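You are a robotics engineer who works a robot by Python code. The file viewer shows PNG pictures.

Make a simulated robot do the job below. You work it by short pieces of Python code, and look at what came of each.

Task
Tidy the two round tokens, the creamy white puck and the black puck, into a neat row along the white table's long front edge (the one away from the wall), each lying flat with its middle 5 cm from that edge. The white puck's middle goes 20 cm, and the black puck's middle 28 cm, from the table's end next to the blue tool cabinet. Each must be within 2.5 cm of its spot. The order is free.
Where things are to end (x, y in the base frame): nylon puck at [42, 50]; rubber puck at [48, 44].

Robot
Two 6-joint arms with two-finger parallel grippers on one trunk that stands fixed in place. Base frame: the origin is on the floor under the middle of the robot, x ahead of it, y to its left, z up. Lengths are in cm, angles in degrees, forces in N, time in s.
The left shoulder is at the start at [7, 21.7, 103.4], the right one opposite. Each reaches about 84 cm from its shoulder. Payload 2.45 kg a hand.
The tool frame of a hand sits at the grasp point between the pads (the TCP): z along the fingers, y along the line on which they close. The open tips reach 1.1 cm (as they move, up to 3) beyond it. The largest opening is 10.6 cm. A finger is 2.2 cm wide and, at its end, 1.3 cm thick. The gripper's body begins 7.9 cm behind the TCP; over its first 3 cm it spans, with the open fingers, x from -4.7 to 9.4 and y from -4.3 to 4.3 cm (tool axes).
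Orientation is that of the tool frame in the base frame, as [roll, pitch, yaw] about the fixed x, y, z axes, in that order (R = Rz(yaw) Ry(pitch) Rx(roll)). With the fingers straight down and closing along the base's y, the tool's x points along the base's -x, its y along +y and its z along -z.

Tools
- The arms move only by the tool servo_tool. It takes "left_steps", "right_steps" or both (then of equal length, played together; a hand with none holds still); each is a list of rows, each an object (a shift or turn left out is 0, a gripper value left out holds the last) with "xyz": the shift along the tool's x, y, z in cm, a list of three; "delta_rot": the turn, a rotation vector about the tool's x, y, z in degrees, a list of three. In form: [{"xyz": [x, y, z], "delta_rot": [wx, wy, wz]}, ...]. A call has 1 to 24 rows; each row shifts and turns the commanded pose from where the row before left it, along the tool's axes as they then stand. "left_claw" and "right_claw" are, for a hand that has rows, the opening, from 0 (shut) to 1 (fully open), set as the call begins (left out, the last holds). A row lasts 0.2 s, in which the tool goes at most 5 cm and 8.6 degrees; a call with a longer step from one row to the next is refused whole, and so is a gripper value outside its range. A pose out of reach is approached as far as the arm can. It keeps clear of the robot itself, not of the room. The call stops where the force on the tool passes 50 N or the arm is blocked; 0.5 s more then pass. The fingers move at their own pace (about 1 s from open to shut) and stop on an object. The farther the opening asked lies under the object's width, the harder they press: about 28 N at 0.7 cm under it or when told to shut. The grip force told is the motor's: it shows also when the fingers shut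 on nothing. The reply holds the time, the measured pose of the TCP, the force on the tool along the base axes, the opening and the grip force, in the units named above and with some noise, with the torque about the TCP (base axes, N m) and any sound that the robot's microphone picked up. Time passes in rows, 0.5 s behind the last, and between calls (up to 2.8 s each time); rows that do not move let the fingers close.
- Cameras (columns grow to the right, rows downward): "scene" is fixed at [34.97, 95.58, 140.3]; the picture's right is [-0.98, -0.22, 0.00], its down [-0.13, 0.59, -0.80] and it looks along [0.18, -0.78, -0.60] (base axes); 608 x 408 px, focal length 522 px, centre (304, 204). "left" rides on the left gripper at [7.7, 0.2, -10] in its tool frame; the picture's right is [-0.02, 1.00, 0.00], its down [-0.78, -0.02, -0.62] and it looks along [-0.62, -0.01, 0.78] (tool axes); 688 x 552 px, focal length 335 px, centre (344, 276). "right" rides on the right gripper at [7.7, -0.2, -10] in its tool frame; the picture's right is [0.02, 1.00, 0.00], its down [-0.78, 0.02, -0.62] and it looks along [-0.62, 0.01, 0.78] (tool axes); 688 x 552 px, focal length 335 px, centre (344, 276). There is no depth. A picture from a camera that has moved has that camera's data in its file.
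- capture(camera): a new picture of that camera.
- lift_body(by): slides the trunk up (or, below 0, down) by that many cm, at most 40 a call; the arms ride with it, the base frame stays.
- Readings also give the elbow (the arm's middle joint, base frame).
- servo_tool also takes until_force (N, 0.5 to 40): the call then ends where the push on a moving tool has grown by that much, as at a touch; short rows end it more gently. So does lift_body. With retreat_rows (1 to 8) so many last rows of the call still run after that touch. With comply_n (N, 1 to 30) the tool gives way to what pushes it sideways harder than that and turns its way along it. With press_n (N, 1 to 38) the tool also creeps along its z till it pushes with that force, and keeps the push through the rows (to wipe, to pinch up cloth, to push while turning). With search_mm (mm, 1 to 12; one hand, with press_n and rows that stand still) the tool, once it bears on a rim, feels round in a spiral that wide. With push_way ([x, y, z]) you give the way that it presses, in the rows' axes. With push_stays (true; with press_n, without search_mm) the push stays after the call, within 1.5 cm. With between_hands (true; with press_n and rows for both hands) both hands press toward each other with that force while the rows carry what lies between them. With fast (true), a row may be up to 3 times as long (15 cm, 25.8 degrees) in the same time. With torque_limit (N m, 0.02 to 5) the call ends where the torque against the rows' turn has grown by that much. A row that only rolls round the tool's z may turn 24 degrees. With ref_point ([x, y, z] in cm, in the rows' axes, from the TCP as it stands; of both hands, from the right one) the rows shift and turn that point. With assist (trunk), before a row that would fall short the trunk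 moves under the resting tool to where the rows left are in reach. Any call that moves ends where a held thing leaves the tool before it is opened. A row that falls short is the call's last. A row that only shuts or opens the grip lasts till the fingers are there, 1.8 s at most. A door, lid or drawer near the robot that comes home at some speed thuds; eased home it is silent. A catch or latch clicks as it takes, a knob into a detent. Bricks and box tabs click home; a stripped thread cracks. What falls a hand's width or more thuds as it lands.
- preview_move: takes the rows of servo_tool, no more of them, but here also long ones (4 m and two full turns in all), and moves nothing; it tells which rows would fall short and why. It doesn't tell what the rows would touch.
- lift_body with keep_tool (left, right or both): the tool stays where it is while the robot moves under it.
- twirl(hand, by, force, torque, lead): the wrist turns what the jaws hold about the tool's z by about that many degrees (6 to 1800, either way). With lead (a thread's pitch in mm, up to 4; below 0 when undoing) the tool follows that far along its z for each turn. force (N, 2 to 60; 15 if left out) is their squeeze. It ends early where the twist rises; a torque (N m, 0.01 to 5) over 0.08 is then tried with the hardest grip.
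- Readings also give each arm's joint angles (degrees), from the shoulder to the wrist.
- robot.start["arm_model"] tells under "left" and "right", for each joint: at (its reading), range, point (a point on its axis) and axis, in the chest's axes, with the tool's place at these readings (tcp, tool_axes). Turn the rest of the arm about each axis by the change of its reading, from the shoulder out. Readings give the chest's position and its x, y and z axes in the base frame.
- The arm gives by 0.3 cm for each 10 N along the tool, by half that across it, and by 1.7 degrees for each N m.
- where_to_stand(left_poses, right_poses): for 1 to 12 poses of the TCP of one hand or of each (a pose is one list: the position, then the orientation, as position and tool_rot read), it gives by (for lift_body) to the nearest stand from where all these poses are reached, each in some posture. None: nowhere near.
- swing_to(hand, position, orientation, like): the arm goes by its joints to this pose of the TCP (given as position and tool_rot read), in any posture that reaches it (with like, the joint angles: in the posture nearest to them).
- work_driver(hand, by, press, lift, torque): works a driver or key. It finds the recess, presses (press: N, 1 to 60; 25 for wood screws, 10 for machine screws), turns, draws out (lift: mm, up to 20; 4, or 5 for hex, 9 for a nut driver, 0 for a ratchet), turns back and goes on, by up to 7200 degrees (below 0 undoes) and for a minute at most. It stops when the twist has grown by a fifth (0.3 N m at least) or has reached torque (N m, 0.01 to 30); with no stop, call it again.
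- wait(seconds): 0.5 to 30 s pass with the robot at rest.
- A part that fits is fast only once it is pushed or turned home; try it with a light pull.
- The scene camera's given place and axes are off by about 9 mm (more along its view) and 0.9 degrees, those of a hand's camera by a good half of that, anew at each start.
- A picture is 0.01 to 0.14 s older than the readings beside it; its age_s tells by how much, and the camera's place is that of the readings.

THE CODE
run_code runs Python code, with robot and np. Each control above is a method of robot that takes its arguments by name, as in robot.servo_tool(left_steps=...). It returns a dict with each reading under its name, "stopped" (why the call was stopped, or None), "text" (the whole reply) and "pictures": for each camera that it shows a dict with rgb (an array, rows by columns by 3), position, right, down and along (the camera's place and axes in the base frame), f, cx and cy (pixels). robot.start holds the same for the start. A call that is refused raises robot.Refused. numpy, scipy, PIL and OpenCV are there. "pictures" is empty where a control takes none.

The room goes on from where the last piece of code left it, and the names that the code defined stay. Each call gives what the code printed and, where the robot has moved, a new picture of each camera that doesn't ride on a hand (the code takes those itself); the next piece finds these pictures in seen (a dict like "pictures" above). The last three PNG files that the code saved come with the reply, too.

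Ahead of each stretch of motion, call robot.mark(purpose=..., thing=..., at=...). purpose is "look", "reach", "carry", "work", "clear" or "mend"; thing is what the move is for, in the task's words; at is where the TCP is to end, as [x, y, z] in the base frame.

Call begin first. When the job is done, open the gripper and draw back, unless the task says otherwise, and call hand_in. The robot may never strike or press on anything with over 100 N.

Request:
begin()

```text
The code runs in /workdir/runs/start0.
t: 0.0
left_position: [41.85, 43.84, 105.23]
left_tool_rot: [-179.9, 0.0, -179.9]
left_wrist_force: [0.6, -0.5, 0.3]
left_ft_torque: [0.06, 0.02, 0.01]
left_grip_width: 10.6
left_grasp_force: 0.1
left_joint angles: [1.9, 136.0, 0.0, 92.0, 136.0, -90.3, 1.4]
left_elbow: [9.37, 42.19, 124.78]
right_position: [59.76, 1.35, 105.83]
right_tool_rot: [180.0, 0.0, -179.9]
right_wrist_force: [-0.3, 0.3, -0.7]
right_ft_torque: [-0.06, 0.03, 0.01]
right_grip_width: 10.58
right_grasp_force: 0.1
right_joint angles: [113.4, -21.5, 0.0, 2.9, 9.2, -114.4, 23.7]
right_elbow: [31.01, -10.77, 117.06]
trunk travel left (down, up): [-50.6, 43.4]
chest position: [0.21, 0.23, 103.34]
chest axes: [[1.0, 0.0004, -0.003], [-0.0004, 1.0, -0.0017], [0.003, 0.0017, 1.0]]
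at 0 s; pictures: scene
```

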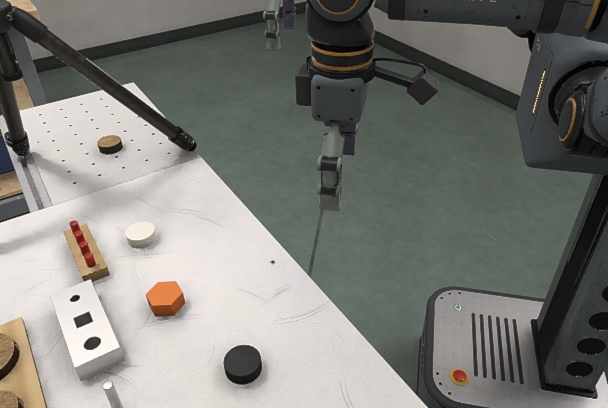

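```python
from PIL import Image
import json
print(robot.start.keys())
print(robot.start['arm_model'])
P={}
for c in ['scene','left','right']:
    r=robot.capture(camera=c)
    p=r['pictures'][c]; P[c]=p
    print(c,{k:v for k,v in p.items() if k!='rgb'})
    im=Image.fromarray(p['rgb'])
    if c=='scene': im=im.resize((im.width*2,im.height*2),Image.LANCZOS)
    im.save(c+'.png')
print(r['text'])
```

```text
dict_keys(['stopped', 'text', 't', 'left_position', 'left_tool_rot', 'left_wrist_force', 'left_ft_torque', 'left_grip_width', 'left_grasp_force', 'left_joint angles', 'left_elbow', 'right_position', 'right_tool_rot', 'right_wrist_force', 'right_ft_torque', 'right_grip_width', 'right_grasp_force', 'right_joint angles', 'right_elbow', 'trunk travel left (down, up)', 'chest position', 'chest axes', 'pictures', 'arm_model'])
{'left': {'at': [1.88, 135.99, 0.0, 92.04, 135.98, -90.31, 1.44], 'range': [[-66.0, 170.0], [-23.0, 147.0], [0.0, 0.0], [2.0, 144.0], [-164.0, 164.0], [-115.0, 55.0], [-172.0, 172.0]], 'point': [[6.69, 14.59, 0.09], [6.69, 21.49, 0.1], [6.46, 27.68, 6.53], [8.88, 42.13, 21.63], [19.22, 43.92, 23.87], [41.13, 43.38, 24.09], [41.16, 43.39, 18.59]], 'axis': [[0.0, -1.0, -0.0017], [0.9994, -0.0001, 0.0358], [0.0, 0.0, 0.0], [0.0249, 0.7204, -0.6931], [-0.9996, 0.0247, -0.0102], [-0.0247, -0.9997, -0.0026], [-0.0049, -0.0024, 1.0]], 'slides': [False, False, False, False, False, False, False], 'tcp': [41.24, 43.43, 2.39], 'tool_axes': [[-1.0, -0.0005, -0.0049], [-0.0005, 1.0, 0.0024], [0.0049, 0.0024, -1.0]]}, 'right': {'at': [113.41, -21.46, 0.0, 2.86, 9.18, -114.42, 23.65], 'range': [[-66.0, 170.0], [-23.0, 147.0], [0.0, 0.0], [2.0, 144.0], [-164.0, 164.0], [-115.0, 55.0], [-172.0, 172.0]], 'point': [[6.69, -14.94, 0.04], [6.69, -21.85, 0.03], [14.3, -18.59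, 3.36], [30.89, -10.98, 13.84], [40.78, -7.16, 15.5], [59.02, 0.83, 24.67], [59.04, 0.84, 19.17]], 'axis': [[0.0, -1.0, -0.0017], [0.4001, 0.0016, -0.9165], [0.0, 0.0, 0.0], [0.3353, -0.9309, 0.1448], [0.8319, 0.3646, 0.4182], [0.4015, -0.9159, -0.0002], [0.0048, 0.0023, -1.0]], 'slides': [False, False, False, False, False, False, False], 'tcp': [59.12, 0.88, 2.97], 'tool_axes': [[-1.0, -0.0003, -0.0048], [-0.0004, 1.0, 0.0023], [0.0048, 0.0023, -1.0]]}}
scene {'position': array([ 34.97,  95.58, 140.3 ]), 'right': array([-0.9752, -0.2212,  0.    ]), 'down': array([-0.133 ,  0.5865, -0.799 ]), 'along': array([ 0.1767, -0.7792, -0.6014]), 'f': 522.2, 'cx': 304.0, 'cy': 204.0, 'age_s': 0.024}
left {'position': array([ 34.2 ,  44.05, 115.28]), 'right': array([ 0.0211,  0.9998, -0.0011]), 'down': array([ 0.7833, -0.0159,  0.6214]), 'along': array([ 0.6213, -0.014 , -0.7834]), 'f': 335.0, 'cx': 344.0, 'cy': 276.0, 'age_s': 0.046}
right {'position': array([ 52.18,   1.03, 115.98]), 'right': array([-0.022 ,  0.9998, -0.001 ]), 'down': array([0.7849, 0.0179, 0.6194]), 'along': array([ 0.6192,  0.0128, -0.7851]), 'f': 335.0, 'cx': 344.0, 'cy': 276.0, 'age_s': 0.024}
taken
at 0 s; pictures: scene.png, left.png, right.png
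```

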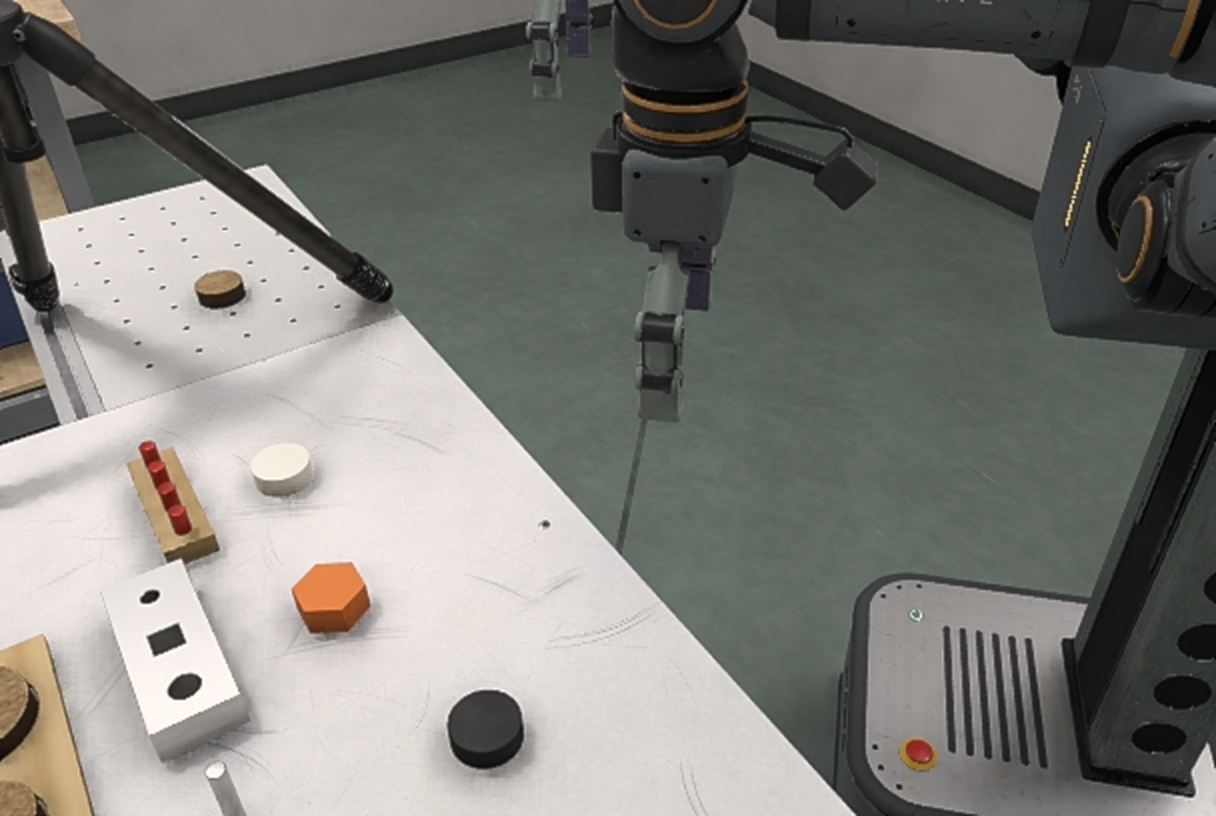

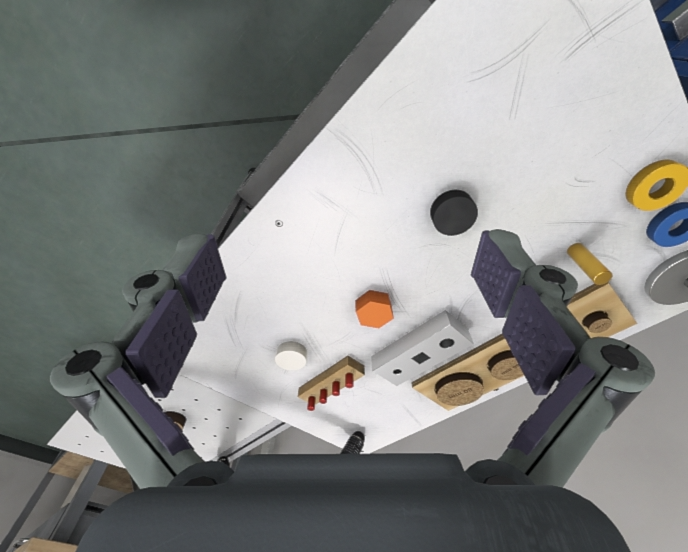

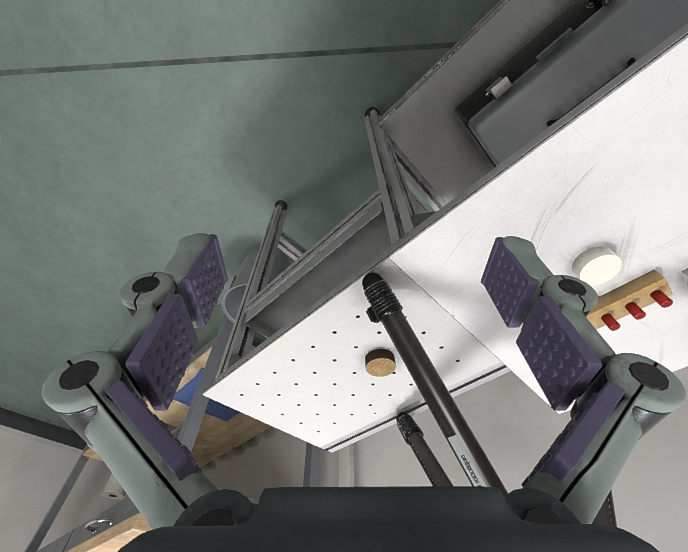

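```python
def ray(p,u,v):
    d=np.array(p['along'])+np.array(p['right'])*(u-p['cx'])/p['f']+np.array(p['down'])*(v-p['cy'])/p['f']
    return np.array(p['position'],float),d/np.linalg.norm(d)
def onz(p,u,v,z):
    o,d=ray(p,u,v); return o+d*(z-o[2])/d[2]
def tri(obs):
    A=np.zeros((3,3));b=np.zeros(3);rs=[ray(*o) for o in obs]
    for o,d in rs:
        M=np.eye(3)-np.outer(d,d);A+=M;b+=M@o
    x=np.linalg.solve(A,b)
    return x,[round(float(np.linalg.norm(np.cross(x-o,d))),2) for o,d in rs]
def proj(p,X):
    d=np.array(X)-p['position']; z=d@p['along']
    return np.stack([p['cx']+p['f']*(d@p['right'])/z,p['cy']+p['f']*(d@p['down'])/z],-1)
def crops(lst,name,w=40,s=6,ncol=3):
    n=len(lst); W=2*w*s
    out=Image.new('RGB',(W*min(n,ncol),W*((n+ncol-1)//ncol)))
    for i,(p,u,v) in enumerate(lst):
        out.paste(Image.fromarray(p['rgb']).crop((u-w,v-w,u+w,v+w)).resize((W,W),Image.BICUBIC),((i%ncol)*W,(i//ncol)*W))
    out.save(name)
S,L,R=P['scene'],P['left'],P['right']
crops([(S,141,235),(L,291,356),(R,598,266),(S,243,364),(L,454,212),(S,165,298)],'c.png')
print('white',tri([(S,140.5,231),(L,291,358),(R,600,269)]))
print('black',tri([(S,242.5,359.5),(L,455,214)]))
print('orange',tri([(S,165,294),(L,374,311)]))
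print('screw',tri([(S,272.5,262),(L,279,223)]))
print('cork',tri([(S,109.5,141),(R,381,365)]))
print('corner',tri([(S,133,83),(R,204,394),(L,48,444)]))
```

```text
white (array([77.52809503, 34.42533011, 81.8631468 ]), [0.57, 0.37, 0.27])
black (array([52.13673848, 55.76095173, 82.37537901]), [0.22, 0.22])
orange (array([66.99011176, 47.34540028, 82.3555138 ]), [0.37, 0.37])
screw (array([53.49538066, 36.0407866 , 81.41959147]), [0.31, 0.31])
cork (array([98.05480872,  8.04160278, 82.21145675]), [0.59, 0.59])
corner (array([109.86498159, -24.53662624,  80.13248911]), [0.83, 0.29, 0.58])
at 0 s; pictures: c.png
```

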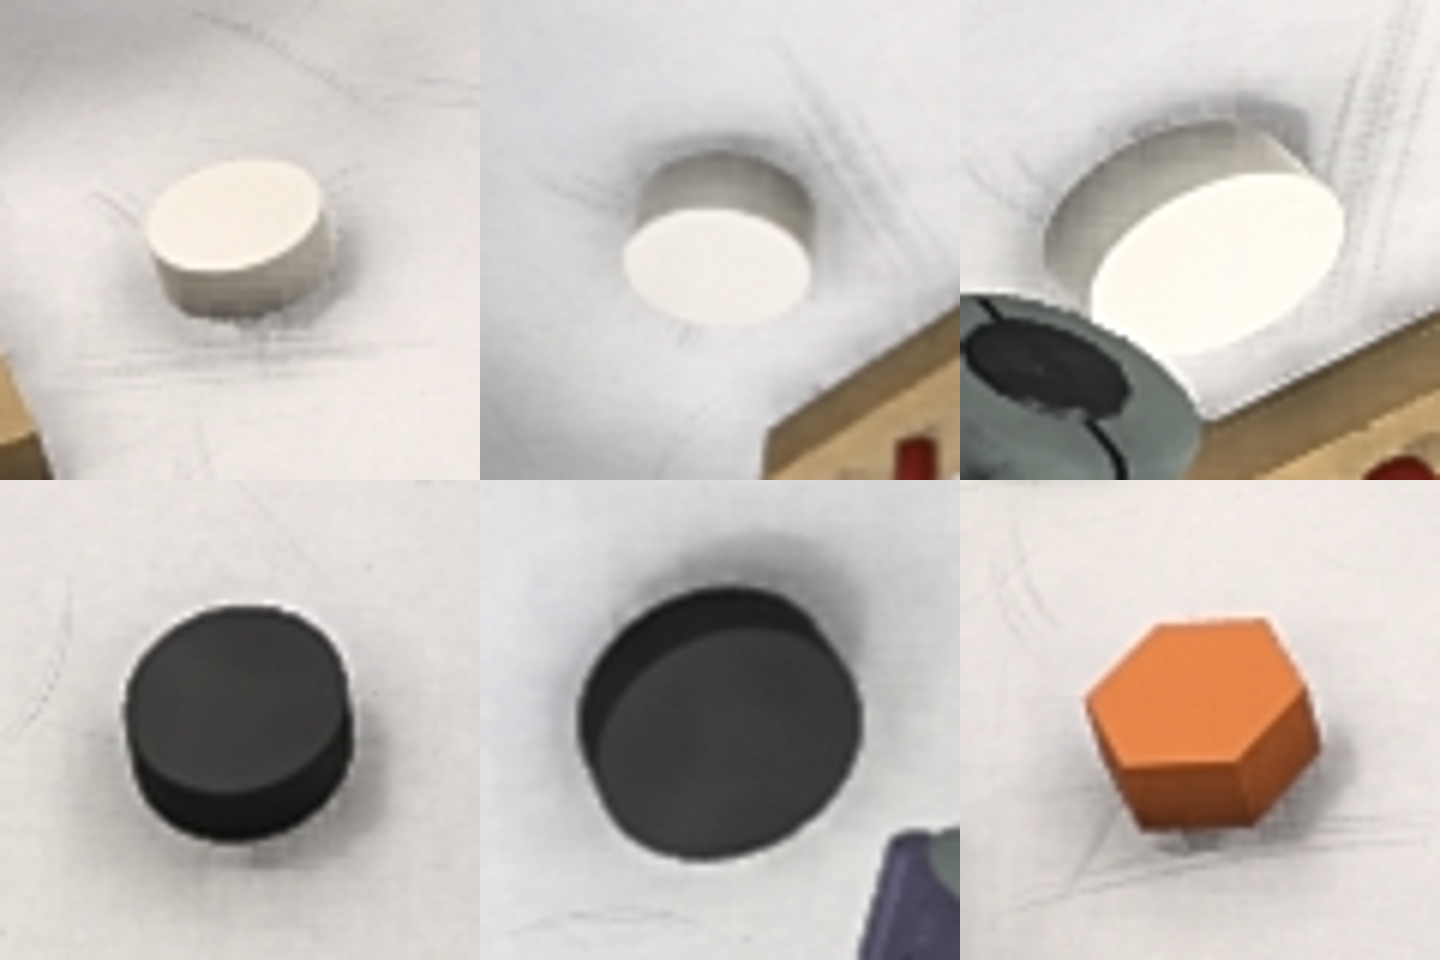

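```python
for z in (80,80.5):
  print('z',z)
  for nm,p,pts in [('S edge',S,[(200,157),(310,277),(428,407)]),('L edge',L,[(435,1),(250,210)]),('R edge',R,[(687,39),(384,259),(204,394)]),('L end',L,[(651,1),(687,102)])]:
    print(nm,[onz(p,u,v,z).round(1)[:2].tolist() for u,v in pts])
from PIL import ImageDraw
for nm,p in (('S',S),('L',L),('R',R)):
    im=Image.fromarray(p['rgb']).resize((p['rgb'].shape[1]*2,p['rgb'].shape[0]*2),Image.LANCZOS); d=ImageDraw.Draw(im)
    for c in ([42,50],[48,44]):
        a=np.linspace(0,2*np.pi,40); q=proj(p,np.stack([c[0]+2.5*np.cos(a),c[1]+2.5*np.sin(a),80+0*a],1))*2
        d.line([tuple(x) for x in q],fill='red')
    im.save(nm+'.png')
```

```text
z 80
S edge [[78.6, 5.8], [47.4, 36.4], [27.9, 55.7]]
L edge [[33.8, 51.4], [52.2, 32.7]]
R edge [[53.4, 31.1], [77.6, 6.8], [109.7, -24.3]]
L end [[34.1, 69.0], [41.7, 76.5]]
z 80.5
S edge [[78.2, 6.6], [47.3, 36.9], [28.0, 56.0]]
L edge [[33.8, 51.3], [51.9, 32.9]]
R edge [[53.4, 30.7], [77.2, 6.7], [108.9, -23.9]]
L end [[34.1, 68.6], [41.6, 76.0]]
at 0 s; pictures: S.png, L.png, R.png
```

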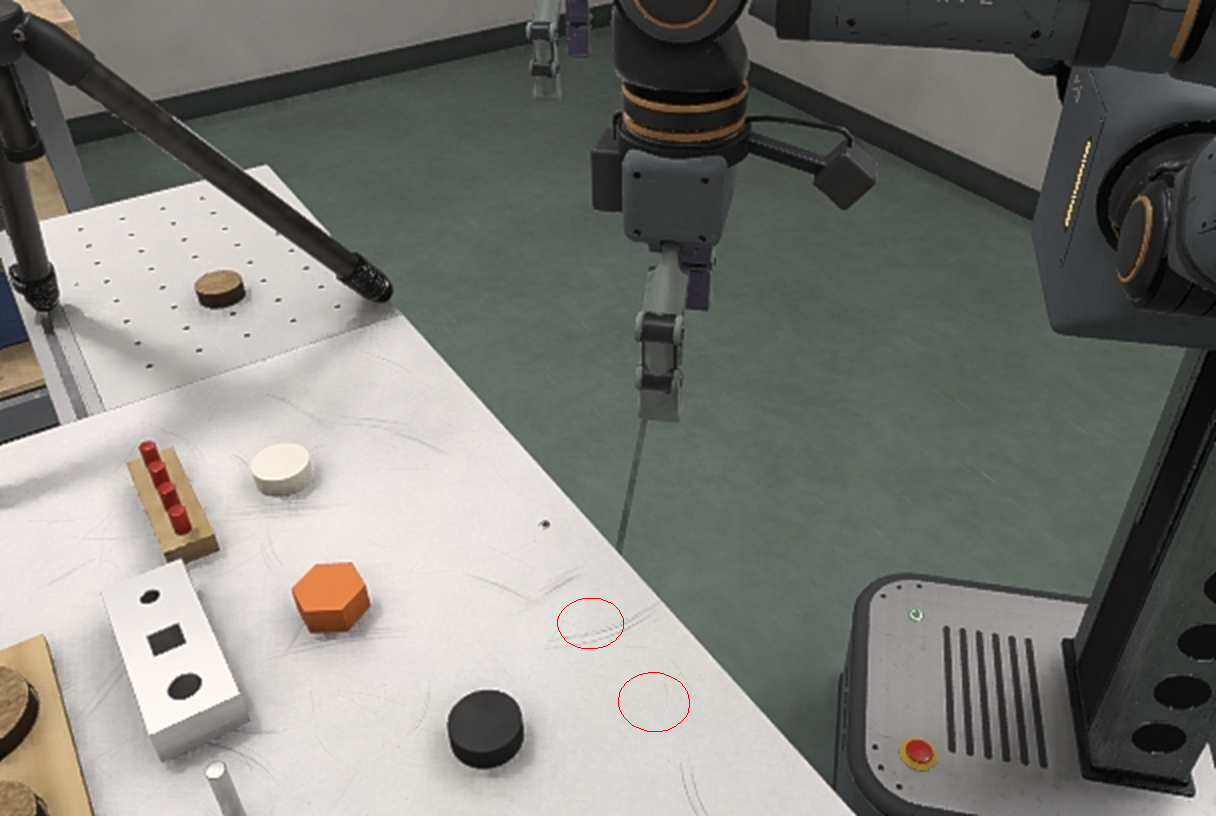

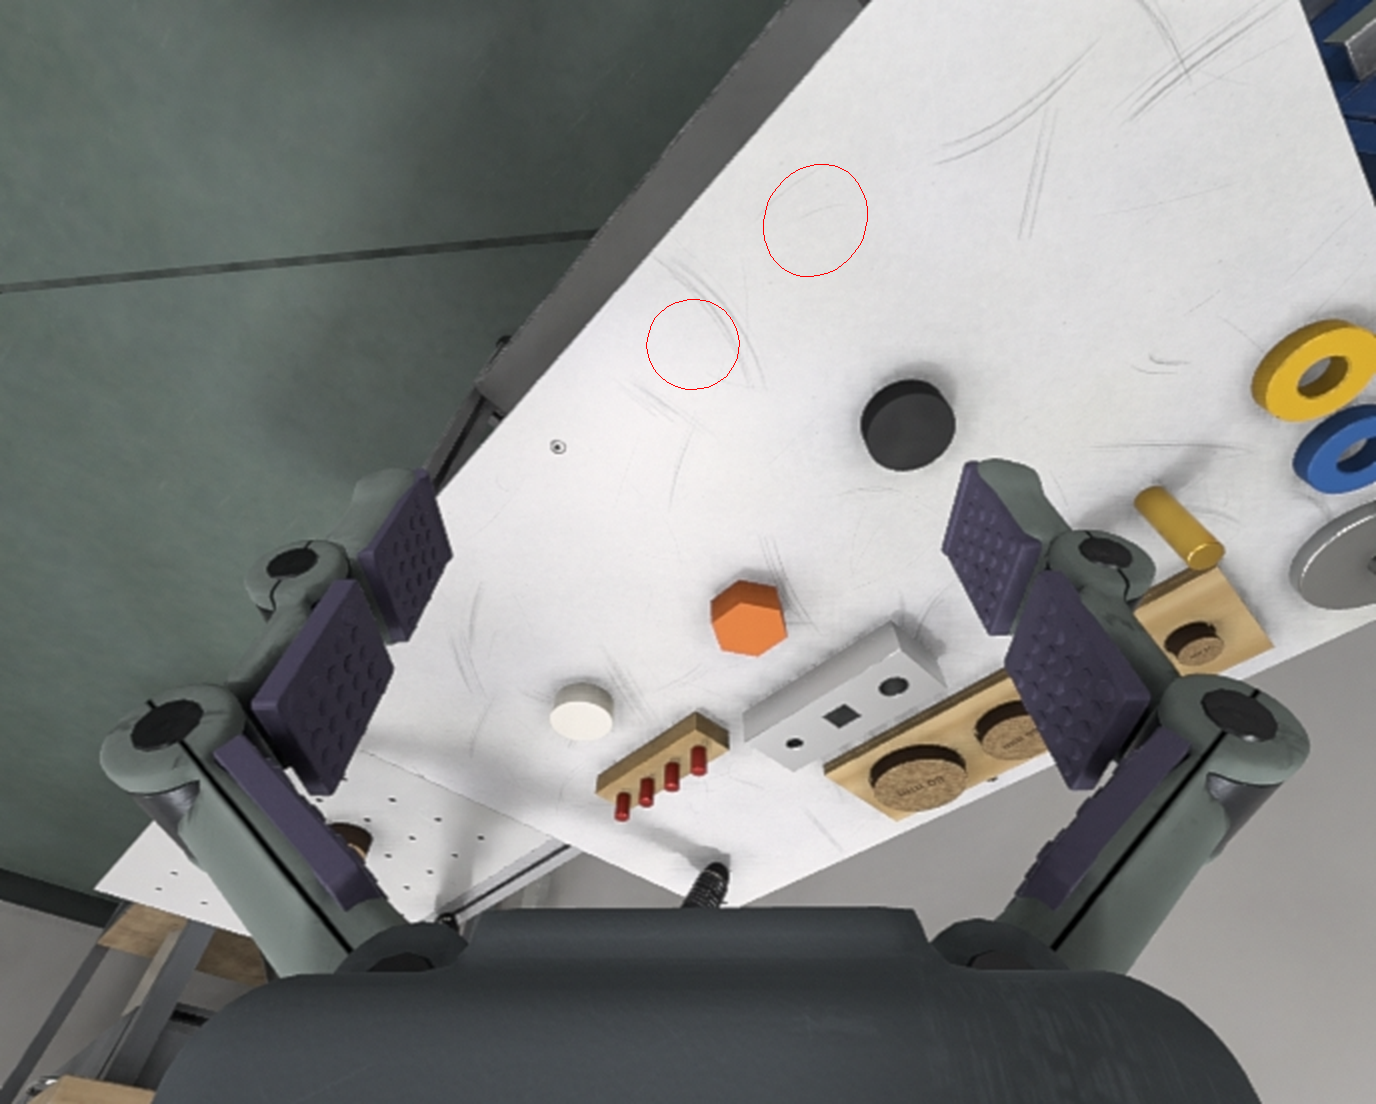

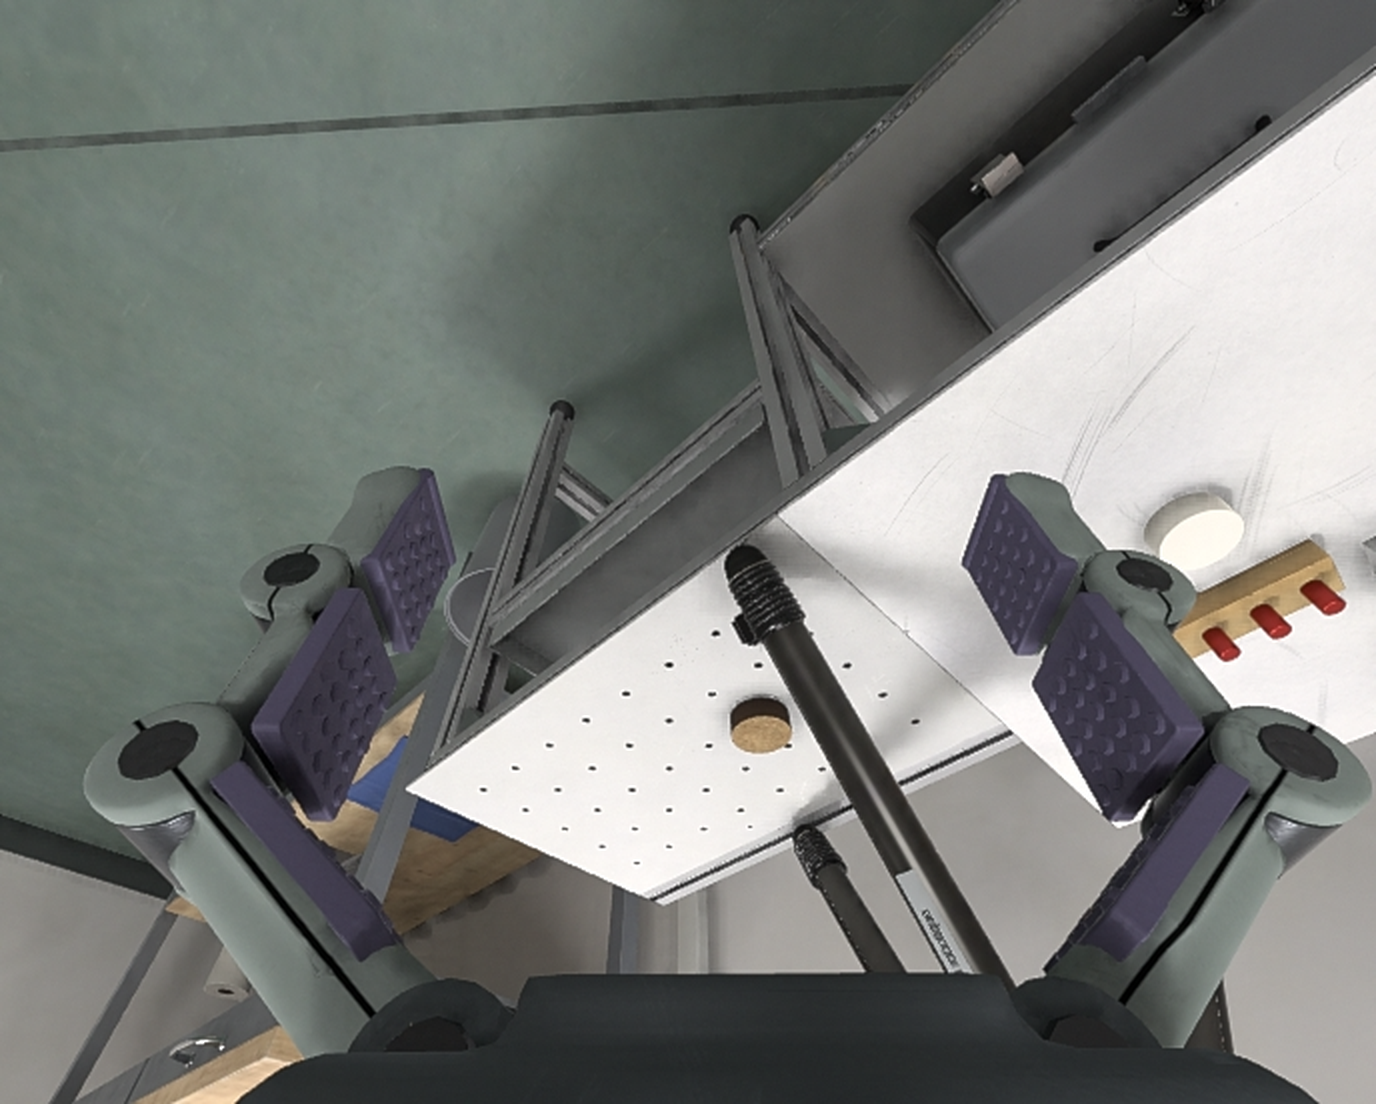

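```python
from scipy.spatial.transform import Rotation as Ro, Slerp
from scipy.optimize import least_squares
def Rm(rpy): return Ro.from_euler('xyz',rpy,degrees=True).as_matrix()
def rpy(M): return Ro.from_matrix(M).as_euler('xyz',degrees=True)
R0=np.diag([-1.,1,-1])
def ori(head,tilt): return Ro.from_euler('z',head,degrees=True).as_matrix()@Ro.from_euler('y',-tilt,degrees=True).as_matrix()@R0
print(ori(0,30).round(2))
st=robot.start
T0=(np.array(st['left_position']),Rm(st['left_tool_rot']))
def intool(p,T,u,v,y):
    o,d=ray(p,u,v); o=T[1].T@(o-T[0]); d=T[1].T@d
    return o+d*(y-o[1])/d[1]
for u,v,y in [(964,461,5.3),(944,550,5.3),(1039,540,5.3),(1003,635,5.3),(430,472,-5.3),(452,556,-5.3),(365,550,-5.3),(406,642,-5.3)]:
    print(intool(L,T0,u/2,v/2,y).round(2))
def pose(p,h,t): return list(map(float,p))+list(map(float,rpy(ori(h,t))))
for t in (0,20,25,28,30,32,35,40):
    print(t,robot.where_to_stand(left_poses=[pose([77,34.3,83],10,t)])['text'])
for t in (30,35):
  for h in (0,10,25,40):
    print('place',t,h,robot.where_to_stand(left_poses=[pose([41.5,50,83],h,t)])['text'])
print(robot.where_to_stand(left_poses=[pose([52,56,83],0,0),pose([48,44,83],0,0)])['text'])
am=st['arm_model']['left']; Cp=np.array(st['chest position']); Ca=np.array(st['chest axes']).T
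def fk(q,dz=0):
    M=np.eye(3);t=np.zeros(3);pts=[]
    for i in range(7):
        a=np.array(am['axis'][i]);p=np.array(am['point'][i]); pts.append(M@p+t)
        if np.linalg.norm(a)<.5: continue
        Q=Ro.from_rotvec(a/np.linalg.norm(a)*np.radians(q[i]-am['at'][i])).as_matrix()
        t=t+M@(p-Q@p);M=M@Q
    c=Cp+[0,0,dz]
    return c+Ca@(M@np.array(am['tcp'])+t),Ca@M@np.array(am['tool_axes']).T,[c+Ca@p for p in pts]
idx=[0,1,3,4,5,6];lo=np.array(am['range'])[idx,0];hi=np.array(am['range'])[idx,1]
def ik(p,M,q0,dz=0):
    def f(x):
        q=np.zeros(7);q[idx]=x;a,b,_=fk(q,dz)
        return np.r_[a-p,20*Ro.from_matrix(b@M.T).as_rotvec()]
    s=least_squares(f,np.clip(np.array(q0)[idx],lo+.01,hi-.01),bounds=(lo,hi));q=np.zeros(7);q[idx]=s.x
    return q,np.linalg.norm(s.fun)
def sim(way,q,dz=0):
    for (p0,h0,t0),(p1,h1,t1) in zip(way[:-1],way[1:]):
        for s in np.linspace(0,1,9)[1:]:
            p=np.array(p0)*(1-s)+np.array(p1)*s
            q,e=ik(p,ori(h0+(h1-h0)*s,t0+(t1-t0)*s),q,dz)
            if s in(.5,1): print(p.round(1),q.round(0),round(e,2),'elbow',fk(q,dz)[2][3].round(0))
sim([(T0[0],0,0),([52,56,91],0,0),([52,56,83],0,0),([50,50,87],0,0),([48,44,83],0,0),([48,44,90],0,0),([72,33.5,90],10,32),([77,34.3,83],10,32),([73,34,90],10,32),([42,50,90],10,32),([42,50,83],10,32)],st['left_joint angles'])
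```

```text
[[-0.87  0.    0.5 ]
 [ 0.    1.    0.  ]
 [-0.5   0.   -0.87]]
[0.98 5.3  0.98]
[-1.03  5.3   0.81]
[ 1.47  5.3  -2.12]
[-0.53  5.3  -2.13]
[ 0.44 -5.3   1.86]
[-1.65 -5.3   1.68]
[ 0.9  -5.3  -1.32]
[-1.38 -5.3  -1.23]
0 by: None
20 by: None
25 by: None
28 by: None
30 by: None
32 by: None
35 by: 0.0
40 by: 0.0
place 30 0 by: -30.0
place 30 10 by: -30.0
place 30 25 by: -30.0
place 30 40 by: -30.0
place 35 0 by: 30.0
place 35 10 by: -30.0
place 35 25 by: -30.0
place 35 40 by: -30.0
by: 0.0
[46.9 49.9 98.1] [-16. 134.   0.  79. 135. -82.  -8.] 0.0 elbow [ 15.  43. 122.]
[52. 56. 91.] [-41. 137.   0.  57. 148. -76. -23.] 0.0 elbow [ 23.  42. 118.]
[52. 56. 87.] [-44. 136.   0.  59. 148. -71. -22.] 0.0 elbow [ 24.  43. 117.]
[52. 56. 83.] [-48. 135.   0.  60. 149. -66. -23.] 0.0 elbow [ 24.  43. 115.]
[51. 53. 85.] [-39. 134.   0.  70. 142. -66. -16.] 0.0 elbow [ 22.  43. 118.]
[50. 50. 87.] [-32. 134.   0.  78. 138. -67.  -9.] 0.0 elbow [ 20.  43. 119.]
[49. 47. 85.] [-30. 133.   0.  87. 135. -63.  -3.] 0.0 elbow [ 20.  43. 120.]
[48. 44. 83.] [-29. 133.   0.  94. 132. -59.   3.] 0.0 elbow [ 19.  43. 120.]
[48.  44.  86.5] [-25. 134.   0.  93. 133. -63.   2.] 0.0 elbow [ 18.  43. 121.]
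[48. 44. 90.] [-21. 136.   0.  92. 135. -68.   1.] 0.0 elbow [ 17.  43. 122.]
[60.  38.8 90. ] [-30. 147.   0.  88. 151. -42.   1.] 2.22 elbow [ 22.  38. 123.]
[72.  33.5 90. ] [-35. 147.   0.  91. 164. -11.  -8.] 8.97 elbow [ 23.  38. 122.]
[74.5 33.9 86.5] [-39. 147.   0.  90. 164.  -6.  -9.] 10.57 elbow [ 25.  38. 121.]
[77.  34.3 83. ] [-43. 147.   0.  89. 164.  -2.  -9.] 12.57 elbow [ 26.  38. 119.]
[75.  34.2 86.5] [-40. 147.   0.  90. 164.  -6.  -9.] 10.82 elbow [ 25.  38. 121.]
[73. 34. 90.] [-35. 147.   0.  90. 164. -11.  -8.] 9.4 elbow [ 24.  38. 122.]
[57.5 42.  90. ] [-20. 135.   0. 102. 112. -32.  33.] 0.0 elbow [ 17.  43. 122.]
[42. 50. 90.] [ 14.  90.   0. 105.  82. -90.  25.] 7.34 elbow [ 10.  51. 104.]
[42.  50.  86.5] [  7.  90.   0. 105.  79. -85.  27.] 7.77 elbow [ 10.  51. 104.]
[42. 50. 83.] [  0.  90.   0. 106.  77. -78.  29.] 7.93 elbow [ 10.  51. 103.]
at 0 s; pictures: scene
```

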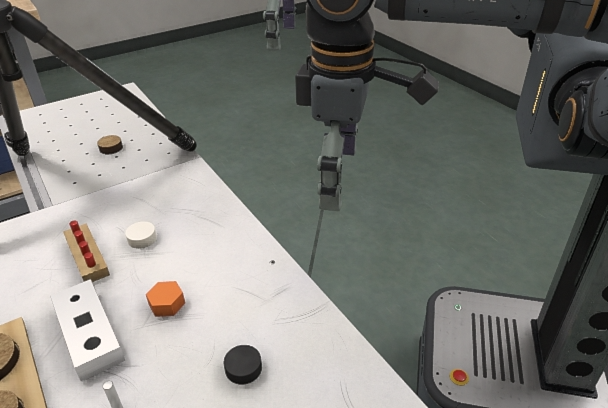

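```python
np.set_printoptions(suppress=True,precision=2,linewidth=150)
qa,e=ik(np.array([48,44,93.]),ori(0,0),st['left_joint angles']);print(qa,e)
for t in (33,35,37,40):
    qg,e=ik(np.array([76.5,34.2,83.2]),ori(10,t),[70,10,0,30,0,-55,0]);print(t,qg,e)
qb,e=ik(np.array([72,33.4,91]),ori(10,37),[70,10,0,30,0,-55,0]);print(qb,e)
for s in np.linspace(0,1,11):
    a,b,pts=fk(qa+(qb-qa)*s);print(a,b[:,2],'elbow',pts[3])
for h in (60,75,90):
    print('h',h);sim([([74,34,89],10,37),([42,49,88],h,37),([42,49,83.2],h,37),([42,46,95],h,37)],qb)
```

```text
[-19.02 137.26   0.    89.84 137.3  -71.11  -0.14] 1.1255049733561727e-13
33 [ 62.27  11.26   0.    48.7    4.48 -78.34   1.93] 3.388720119679537e-14
35 [ 60.05  11.43   0.    52.04   4.74 -77.48   2.27] 7.287119178337217e-12
37 [ 57.97  11.6    0.    55.04   4.96 -76.43   2.61] 1.0403574700482103e-13
40 [ 55.07  11.84   0.    59.03   5.21 -74.55   3.13] 7.024703337204846e-14
[ 56.5   12.94   0.    73.22   6.21 -93.12   3.93] 4.2437018058554364e-13
[48. 44. 93.] [ 0. -0. -1.] elbow [ 16.8   41.92 123.08]
[47.46 49.83 93.73] [ 0.11  0.02 -0.99] elbow [ 13.16  46.15 119.45]
[47.1  54.59 92.95] [ 0.2   0.04 -0.98] elbow [ 10.61  49.24 114.49]
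[47.41 57.96 90.98] [ 0.29  0.05 -0.96] elbow [  9.51  51.03 108.71]
[48.77 59.66 88.29] [ 0.35  0.07 -0.93] elbow [ 10.03  51.46 102.7 ]
[51.33 59.53 85.54] [ 0.4   0.07 -0.91] elbow [12.14 50.48 97.09]
[55.02 57.5  83.4 ] [ 0.45  0.08 -0.89] elbow [15.59 48.16 92.44]
[59.52 53.65 82.51] [ 0.48  0.08 -0.87] elbow [19.94 44.6  89.22]
[64.31 48.15 83.34] [ 0.52  0.08 -0.85] elbow [24.65 39.97 87.7 ]
[68.71 41.28 86.18] [ 0.55  0.09 -0.83] elbow [29.11 34.48 87.95]
[72.  33.4 91. ] [ 0.59  0.1  -0.8 ] elbow [32.71 28.4  89.84]
h 60
[58.  41.5 88.5] [  34.   31.    0.  105.   11. -107.   31.] 0.0 elbow [24. 37. 84.]
[42. 49. 88.] [  4.  90.   0. 123.  55. -99.  91.] 2.17 elbow [ 10.  51. 104.]
[42.  49.  85.6] [ -1.  90.   0. 124.  53. -96.  93.] 2.21 elbow [ 10.  51. 103.]
[42.  49.  83.2] [ -6.  90.   0. 124.  50. -93.  96.] 2.13 elbow [ 10.  51. 103.]
[42.  47.5 89.1] [   6.   90.    0.  126.   57. -101.   92.] 1.62 elbow [ 10.  51. 104.]
[42. 46. 95.] [  17.   90.    0.  127.   62. -107.   88.] 0.4 elbow [ 10.  51. 104.]
h 75
[58.  41.5 88.5] [  36.   26.    0.  104.    2. -110.   34.] 0.0 elbow [25. 35. 83.]
[42. 49. 88.] [   8.   80.    0.  123.   49. -110.   97.] 0.0 elbow [11. 51. 99.]
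[42.  49.  85.6] [   3.   82.    0.  123.   48. -106.  100.] 0.0 elbow [10. 51. 99.]
[42.  49.  83.2] [   0.   79.    0.  123.   44. -105.  100.] 0.0 elbow [10. 51. 98.]
[42.  47.5 89.1] [  12.   76.    0.  125.   47. -115.   96.] 0.44 elbow [11. 51. 97.]
[42. 46. 95.] [  19.   84.    0.  127.   58. -115.   97.] 1.83 elbow [ 11.  51. 101.]
h 90
[58.  41.5 88.5] [  38.   22.    0.  101.   -7. -112.   37.] 0.0 elbow [26. 33. 83.]
[42. 49. 88.] [   9.   78.    0.  121.   49. -115.  107.] 2.16 elbow [11. 51. 98.]
[42.  49.  85.6] [   7.   74.    0.  120.   44. -115.  106.] 1.95 elbow [11. 50. 96.]
[42.  49.  83.2] [   6.   69.    0.  120.   38. -115.  104.] 1.76 elbow [11. 50. 93.]
[42.  47.5 89.1] [  10.   80.    0.  123.   52. -115.  110.] 2.76 elbow [11. 51. 99.]
[42. 46. 95.] [  17.   88.    0.  125.   63. -115.  111.] 4.08 elbow [ 10.  51. 103.]
at 0 s; pictures: none, as the robot has not moved
```

```python
def margin(q): return min((q[idx]-lo).min(),(hi-q[idx]).min())
for dz in (10,15,20,25):
  for t in (35,38):
    qg,e=ik(np.array([76.7,34.2,83.2]),ori(10,t),[60,10,0,40,0,-55,0],dz);print('dz',dz,'t',t,'grasp',qg.round(0),round(e,2))
    for h in (60,75,90):
        o=[]
        for z in (83.2,88,94):
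            q,e=ik(np.array([42-np.cos(np.radians(h)),50-np.sin(np.radians(h)),z]),ori(h,t),[0,45,0,110,20,-90,70],dz);o.append((q[idx].round(0).astype(int).tolist(),round(float(e),1)))
        print('    h',h,o)
qa,e=ik(np.array([48,44,83.3]),ori(0,0),st['left_joint angles'])
for dz in (15,18,20):
    qb,e=ik(np.array([71,33.2,94]),ori(10,37),[70,10,0,30,0,-55,0],dz);print(dz,qb,e)
    print(np.array([fk(qa+(qb-qa)*s,dz)[0] for s in np.linspace(0,1,11)]).T)
```

```text
dz 10 t 35 grasp [ 55.  11.   0.  44.   5. -64.   2.] 0.0
    h 60 [([-23, 90, 121, 41, -77, 104], 1.0), ([-15, 90, 122, 47, -86, 99], 1.9), ([-3, 90, 123, 54, -95, 94], 2.5)]
    h 75 [([-7, 61, 118, 26, -101, 94], 0.0), ([-6, 74, 121, 39, -101, 100], 0.0), ([-3, 90, 122, 55, -98, 105], 0.1)]
    h 90 [([4, 45, 111, 11, -114, 91], 0.0), ([4, 56, 116, 25, -115, 98], 0.9), ([7, 71, 119, 42, -115, 105], 1.6)]
dz 10 t 38 grasp [ 52.  11.   0.  48.   5. -62.   3.] 0.0
    h 60 [([-25, 90, 122, 37, -78, 107], 0.8), ([-16, 90, 124, 43, -86, 102], 1.9), ([-5, 90, 124, 50, -95, 96], 2.5)]
    h 75 [([-7, 57, 118, 19, -102, 92], 0.0), ([-5, 69, 122, 31, -104, 97], 0.0), ([-2, 86, 124, 49, -101, 105], 0.0)]
    h 90 [([4, 42, 111, 4, -114, 89], 0.0), ([4, 55, 117, 20, -115, 97], 1.3), ([6, 71, 120, 39, -115, 105], 1.9)]
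dz 15 t 35 grasp [ 55.  10.   0.  34.   5. -55.   2.] 0.0
    h 60 [([-22, 72, 118, 29, -78, 94], 0.0), ([-24, 90, 121, 41, -77, 104], 0.9), ([-13, 90, 122, 48, -87, 98], 2.1)]
    h 75 [([-8, 50, 113, 15, -97, 88], 0.0), ([-7, 60, 117, 25, -100, 93], 0.0), ([-5, 77, 121, 42, -100, 101], 0.0)]
    h 90 [([1, 39, 106, 4, -107, 90], 0.0), ([4, 45, 111, 10, -114, 91], 0.0), ([5, 59, 116, 28, -115, 99], 1.1)]
dz 15 t 38 grasp [ 51.  10.   0.  40.   5. -54.   3.] 0.0
    h 60 [([-22, 69, 118, 23, -80, 94], 0.0), ([-25, 90, 122, 37, -78, 107], 0.8), ([-14, 90, 124, 44, -88, 101], 2.0)]
    h 75 [([-8, 47, 114, 9, -97, 87], 0.0), ([-7, 57, 118, 19, -102, 91], 0.0), ([-4, 71, 122, 34, -104, 98], 0.0)]
    h 90 [([1, 36, 107, -2, -108, 89], 0.0), ([4, 42, 111, 4, -114, 89], 0.0), ([4, 58, 117, 24, -115, 98], 1.4)]
dz 20 t 35 grasp [ 63.   9.   0.  11.   4. -39.   0.] 0.29
    h 60 [([-18, 54, 112, 15, -79, 82], 0.0), ([-22, 71, 117, 28, -79, 94], 0.0), ([-22, 90, 121, 42, -79, 103], 1.2)]
    h 75 [([-9, 41, 107, 6, -91, 84], 0.0), ([-8, 50, 113, 14, -97, 88], 0.0), ([-7, 63, 118, 28, -101, 95], 0.0)]
    h 90 [([0, 34, 101, -1, -100, 90], 0.0), ([1, 39, 106, 4, -107, 90], 0.0), ([5, 46, 111, 12, -115, 92], 0.0)]
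dz 20 t 38 grasp [ 56.  10.   0.  22.   5. -40.   1.] 0.0
    h 60 [([-19, 51, 112, 10, -79, 83], 0.0), ([-22, 68, 118, 22, -80, 93], 0.0), ([-23, 90, 122, 38, -80, 106], 1.0)]
    h 75 [([-9, 39, 107, 0, -91, 84], 0.0), ([-8, 47, 113, 8, -97, 87], 0.0), ([-7, 59, 119, 21, -103, 93], 0.0)]
    h 90 [([0, 31, 100, -7, -100, 89], 0.0), ([1, 36, 106, -2, -107, 89], 0.0), ([4, 43, 112, 5, -115, 89], 0.1)]
dz 25 t 35 grasp [ 58.   9.   0.  11.   5. -32.   1.] 2.04
    h 60 [([-16, 42, 104, 6, -74, 76], 0.0), ([-18, 53, 111, 15, -78, 82], 0.0), ([-24, 78, 118, 32, -77, 98], 0.0)]
    h 75 [([-8, 34, 100, -1, -84, 82], 0.0), ([-9, 41, 107, 6, -91, 84], 0.0), ([-8, 52, 114, 16, -98, 89], 0.0)]
    h 90 [([0, 29, 93, -6, -93, 90], 0.0), ([0, 33, 100, -2, -100, 90], 0.0), ([2, 40, 107, 5, -109, 91], 0.0)]
dz 25 t 38 grasp [ 57.   9.   0.  11.   5. -29.   1.] 1.61
    h 60 [([-17, 40, 105, 1, -73, 77], 0.0), ([-19, 51, 112, 9, -78, 82], 0.0), ([-23, 73, 119, 25, -79, 97], 0.0)]
    h 75 [([-9, 32, 100, -6, -84, 82], 0.0), ([-9, 38, 107, 0, -91, 84], 0.0), ([-8, 49, 114, 10, -98, 88], 0.0)]
    h 90 [([0, 27, 93, -11, -92, 90], 0.0), ([0, 31, 100, -7, -100, 89], 0.0), ([2, 37, 107, -1, -109, 89], 0.0)]
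15 [ 41.8   13.12   0.    75.92   7.17 -81.22   5.71] 3.530887951910306e-14
[[48.   48.16 48.21 48.59 49.65 51.64 54.62 58.45 62.8  67.19 71.  ]
 [44.   49.14 53.36 56.38 57.93 57.83 56.   52.44 47.29 40.78 33.2 ]
 [98.3  99.22 98.86 97.38 95.12 92.56 90.27 88.82 88.74 90.41 94.  ]]
18 [ 39.46  12.83   0.    74.23   7.01 -77.21   5.8 ] 3.136756683807566e-14
[[ 48.    48.27  48.38  48.74  49.73  51.61  54.47  58.22  62.56  67.01  71.  ]
 [ 44.    49.24  53.6   56.74  58.4   58.38  56.57  52.97  47.71  41.01  33.2 ]
 [101.3  102.1  101.63 100.    97.54  94.7   92.05  90.18  89.63  90.83  94.  ]]
20 [ 38.14  12.59   0.    72.76   6.86 -74.42   5.81] 4.303752820334641e-14
[[ 48.    48.37  48.51  48.86  49.8   51.6   54.39  58.08  62.4   66.9   71.  ]
 [ 44.    49.33  53.8   57.06  58.82  58.87  57.07  53.43  48.07  41.22  33.2 ]
 [103.3  104.06 103.52 101.81  99.21  96.17  93.27  91.1   90.23  91.12  94.  ]]
at 0 s; pictures: none, as the robot has not moved
```

```python
cur=dict(st)
def Tcur(): return np.array(cur['left_position'],float),Rm(cur['left_tool_rot'])
def rows_from(poses,T=None):
    p,M=T or Tcur(); rows=[]
    for p1,M1 in poses:
        rows.append({'xyz':(M.T@(np.array(p1)-p)).tolist(),'delta_rot':np.degrees(Ro.from_matrix(M.T@M1).as_rotvec()).tolist()}); p,M=np.array(p1,float),M1
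    return rows
from math import comb
def path(ctrl,M1,n,ease=0.6,rot_span=(0,1)):
    p,M=Tcur(); C=np.array([p]+[list(c) for c in ctrl],float); k=len(C)-1
    u=np.linspace(0,1,400); B=sum(comb(k,i)*(u**i*(1-u)**(k-i))[:,None]*C[i] for i in range(k+1))
    l=np.r_[0,np.cumsum(np.linalg.norm(np.diff(B,axis=0),axis=1))]; l/=l[-1]
    sl=Slerp([0,1],Ro.from_matrix([M,M1])); out=[]
    for x in np.linspace(0,1,n+1)[1:]:
        s=(1-ease)*x+ease*(3*x*x-2*x**3)
        sr=float(np.clip((s-rot_span[0])/(rot_span[1]-rot_span[0]),0,1))
        out.append((np.array([np.interp(s,l,B[:,j]) for j in range(3)]),sl(sr).as_matrix()))
    return out
def show(r):
    cur.update({k:v for k,v in r.items() if k!='pictures'})
    print('\n'.join(l for l in r['text'].split('\n') if not l.startswith('right_')),'| stopped:',r['stopped'])
def go(poses,**kw):
    r=robot.servo_tool(left_steps=rows_from(poses),**kw); show(r); return r
V={'L0':(L,T0)}
def snap(name):
    p=robot.capture(camera='left')['pictures']['left']; V[name]=(p,Tcur())
    Image.fromarray(p['rgb']).resize((1376,1104),Image.LANCZOS).save(name+'.png'); return p
ps=path([[51,54.5,100],[52,55.7,90.5]],ori(0,0),8)
print(robot.preview_move(left_steps=rows_from(ps))['text'])
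robot.mark(purpose='reach',thing='black puck',at=[52,55.7,83.2])
r=go(ps,left_claw=0.7)
L1=snap('L1')
```

```text
every row is in reach
t: 2.9
left_position: [51.89, 55.59, 90.75]
left_tool_rot: [-179.9, 0.0, -179.9]
left_wrist_force: [-0.1, -0.4, -0.4]
left_ft_torque: [0.02, -0.02, 0.04]
left_grip_width: 7.38
left_grasp_force: 0.1
left_joint angles: [-38.1, 135.9, 0.0, 60.0, 145.6, -75.4, -21.0]
left_elbow: [22.21, 42.44, 118.14]
left joints allow a turn about the tool's z of: [150.0, -190.0]
trunk travel left (down, up): [-50.6, 43.4]
chest position: [0.26, 0.25, 103.34]
chest axes: [[1.0, 0.0, -0.0035], [0.0, 1.0, -0.0019], [0.0035, 0.0019, 1.0]] | stopped: None
at 3 s; pictures: scene, L1.png
```

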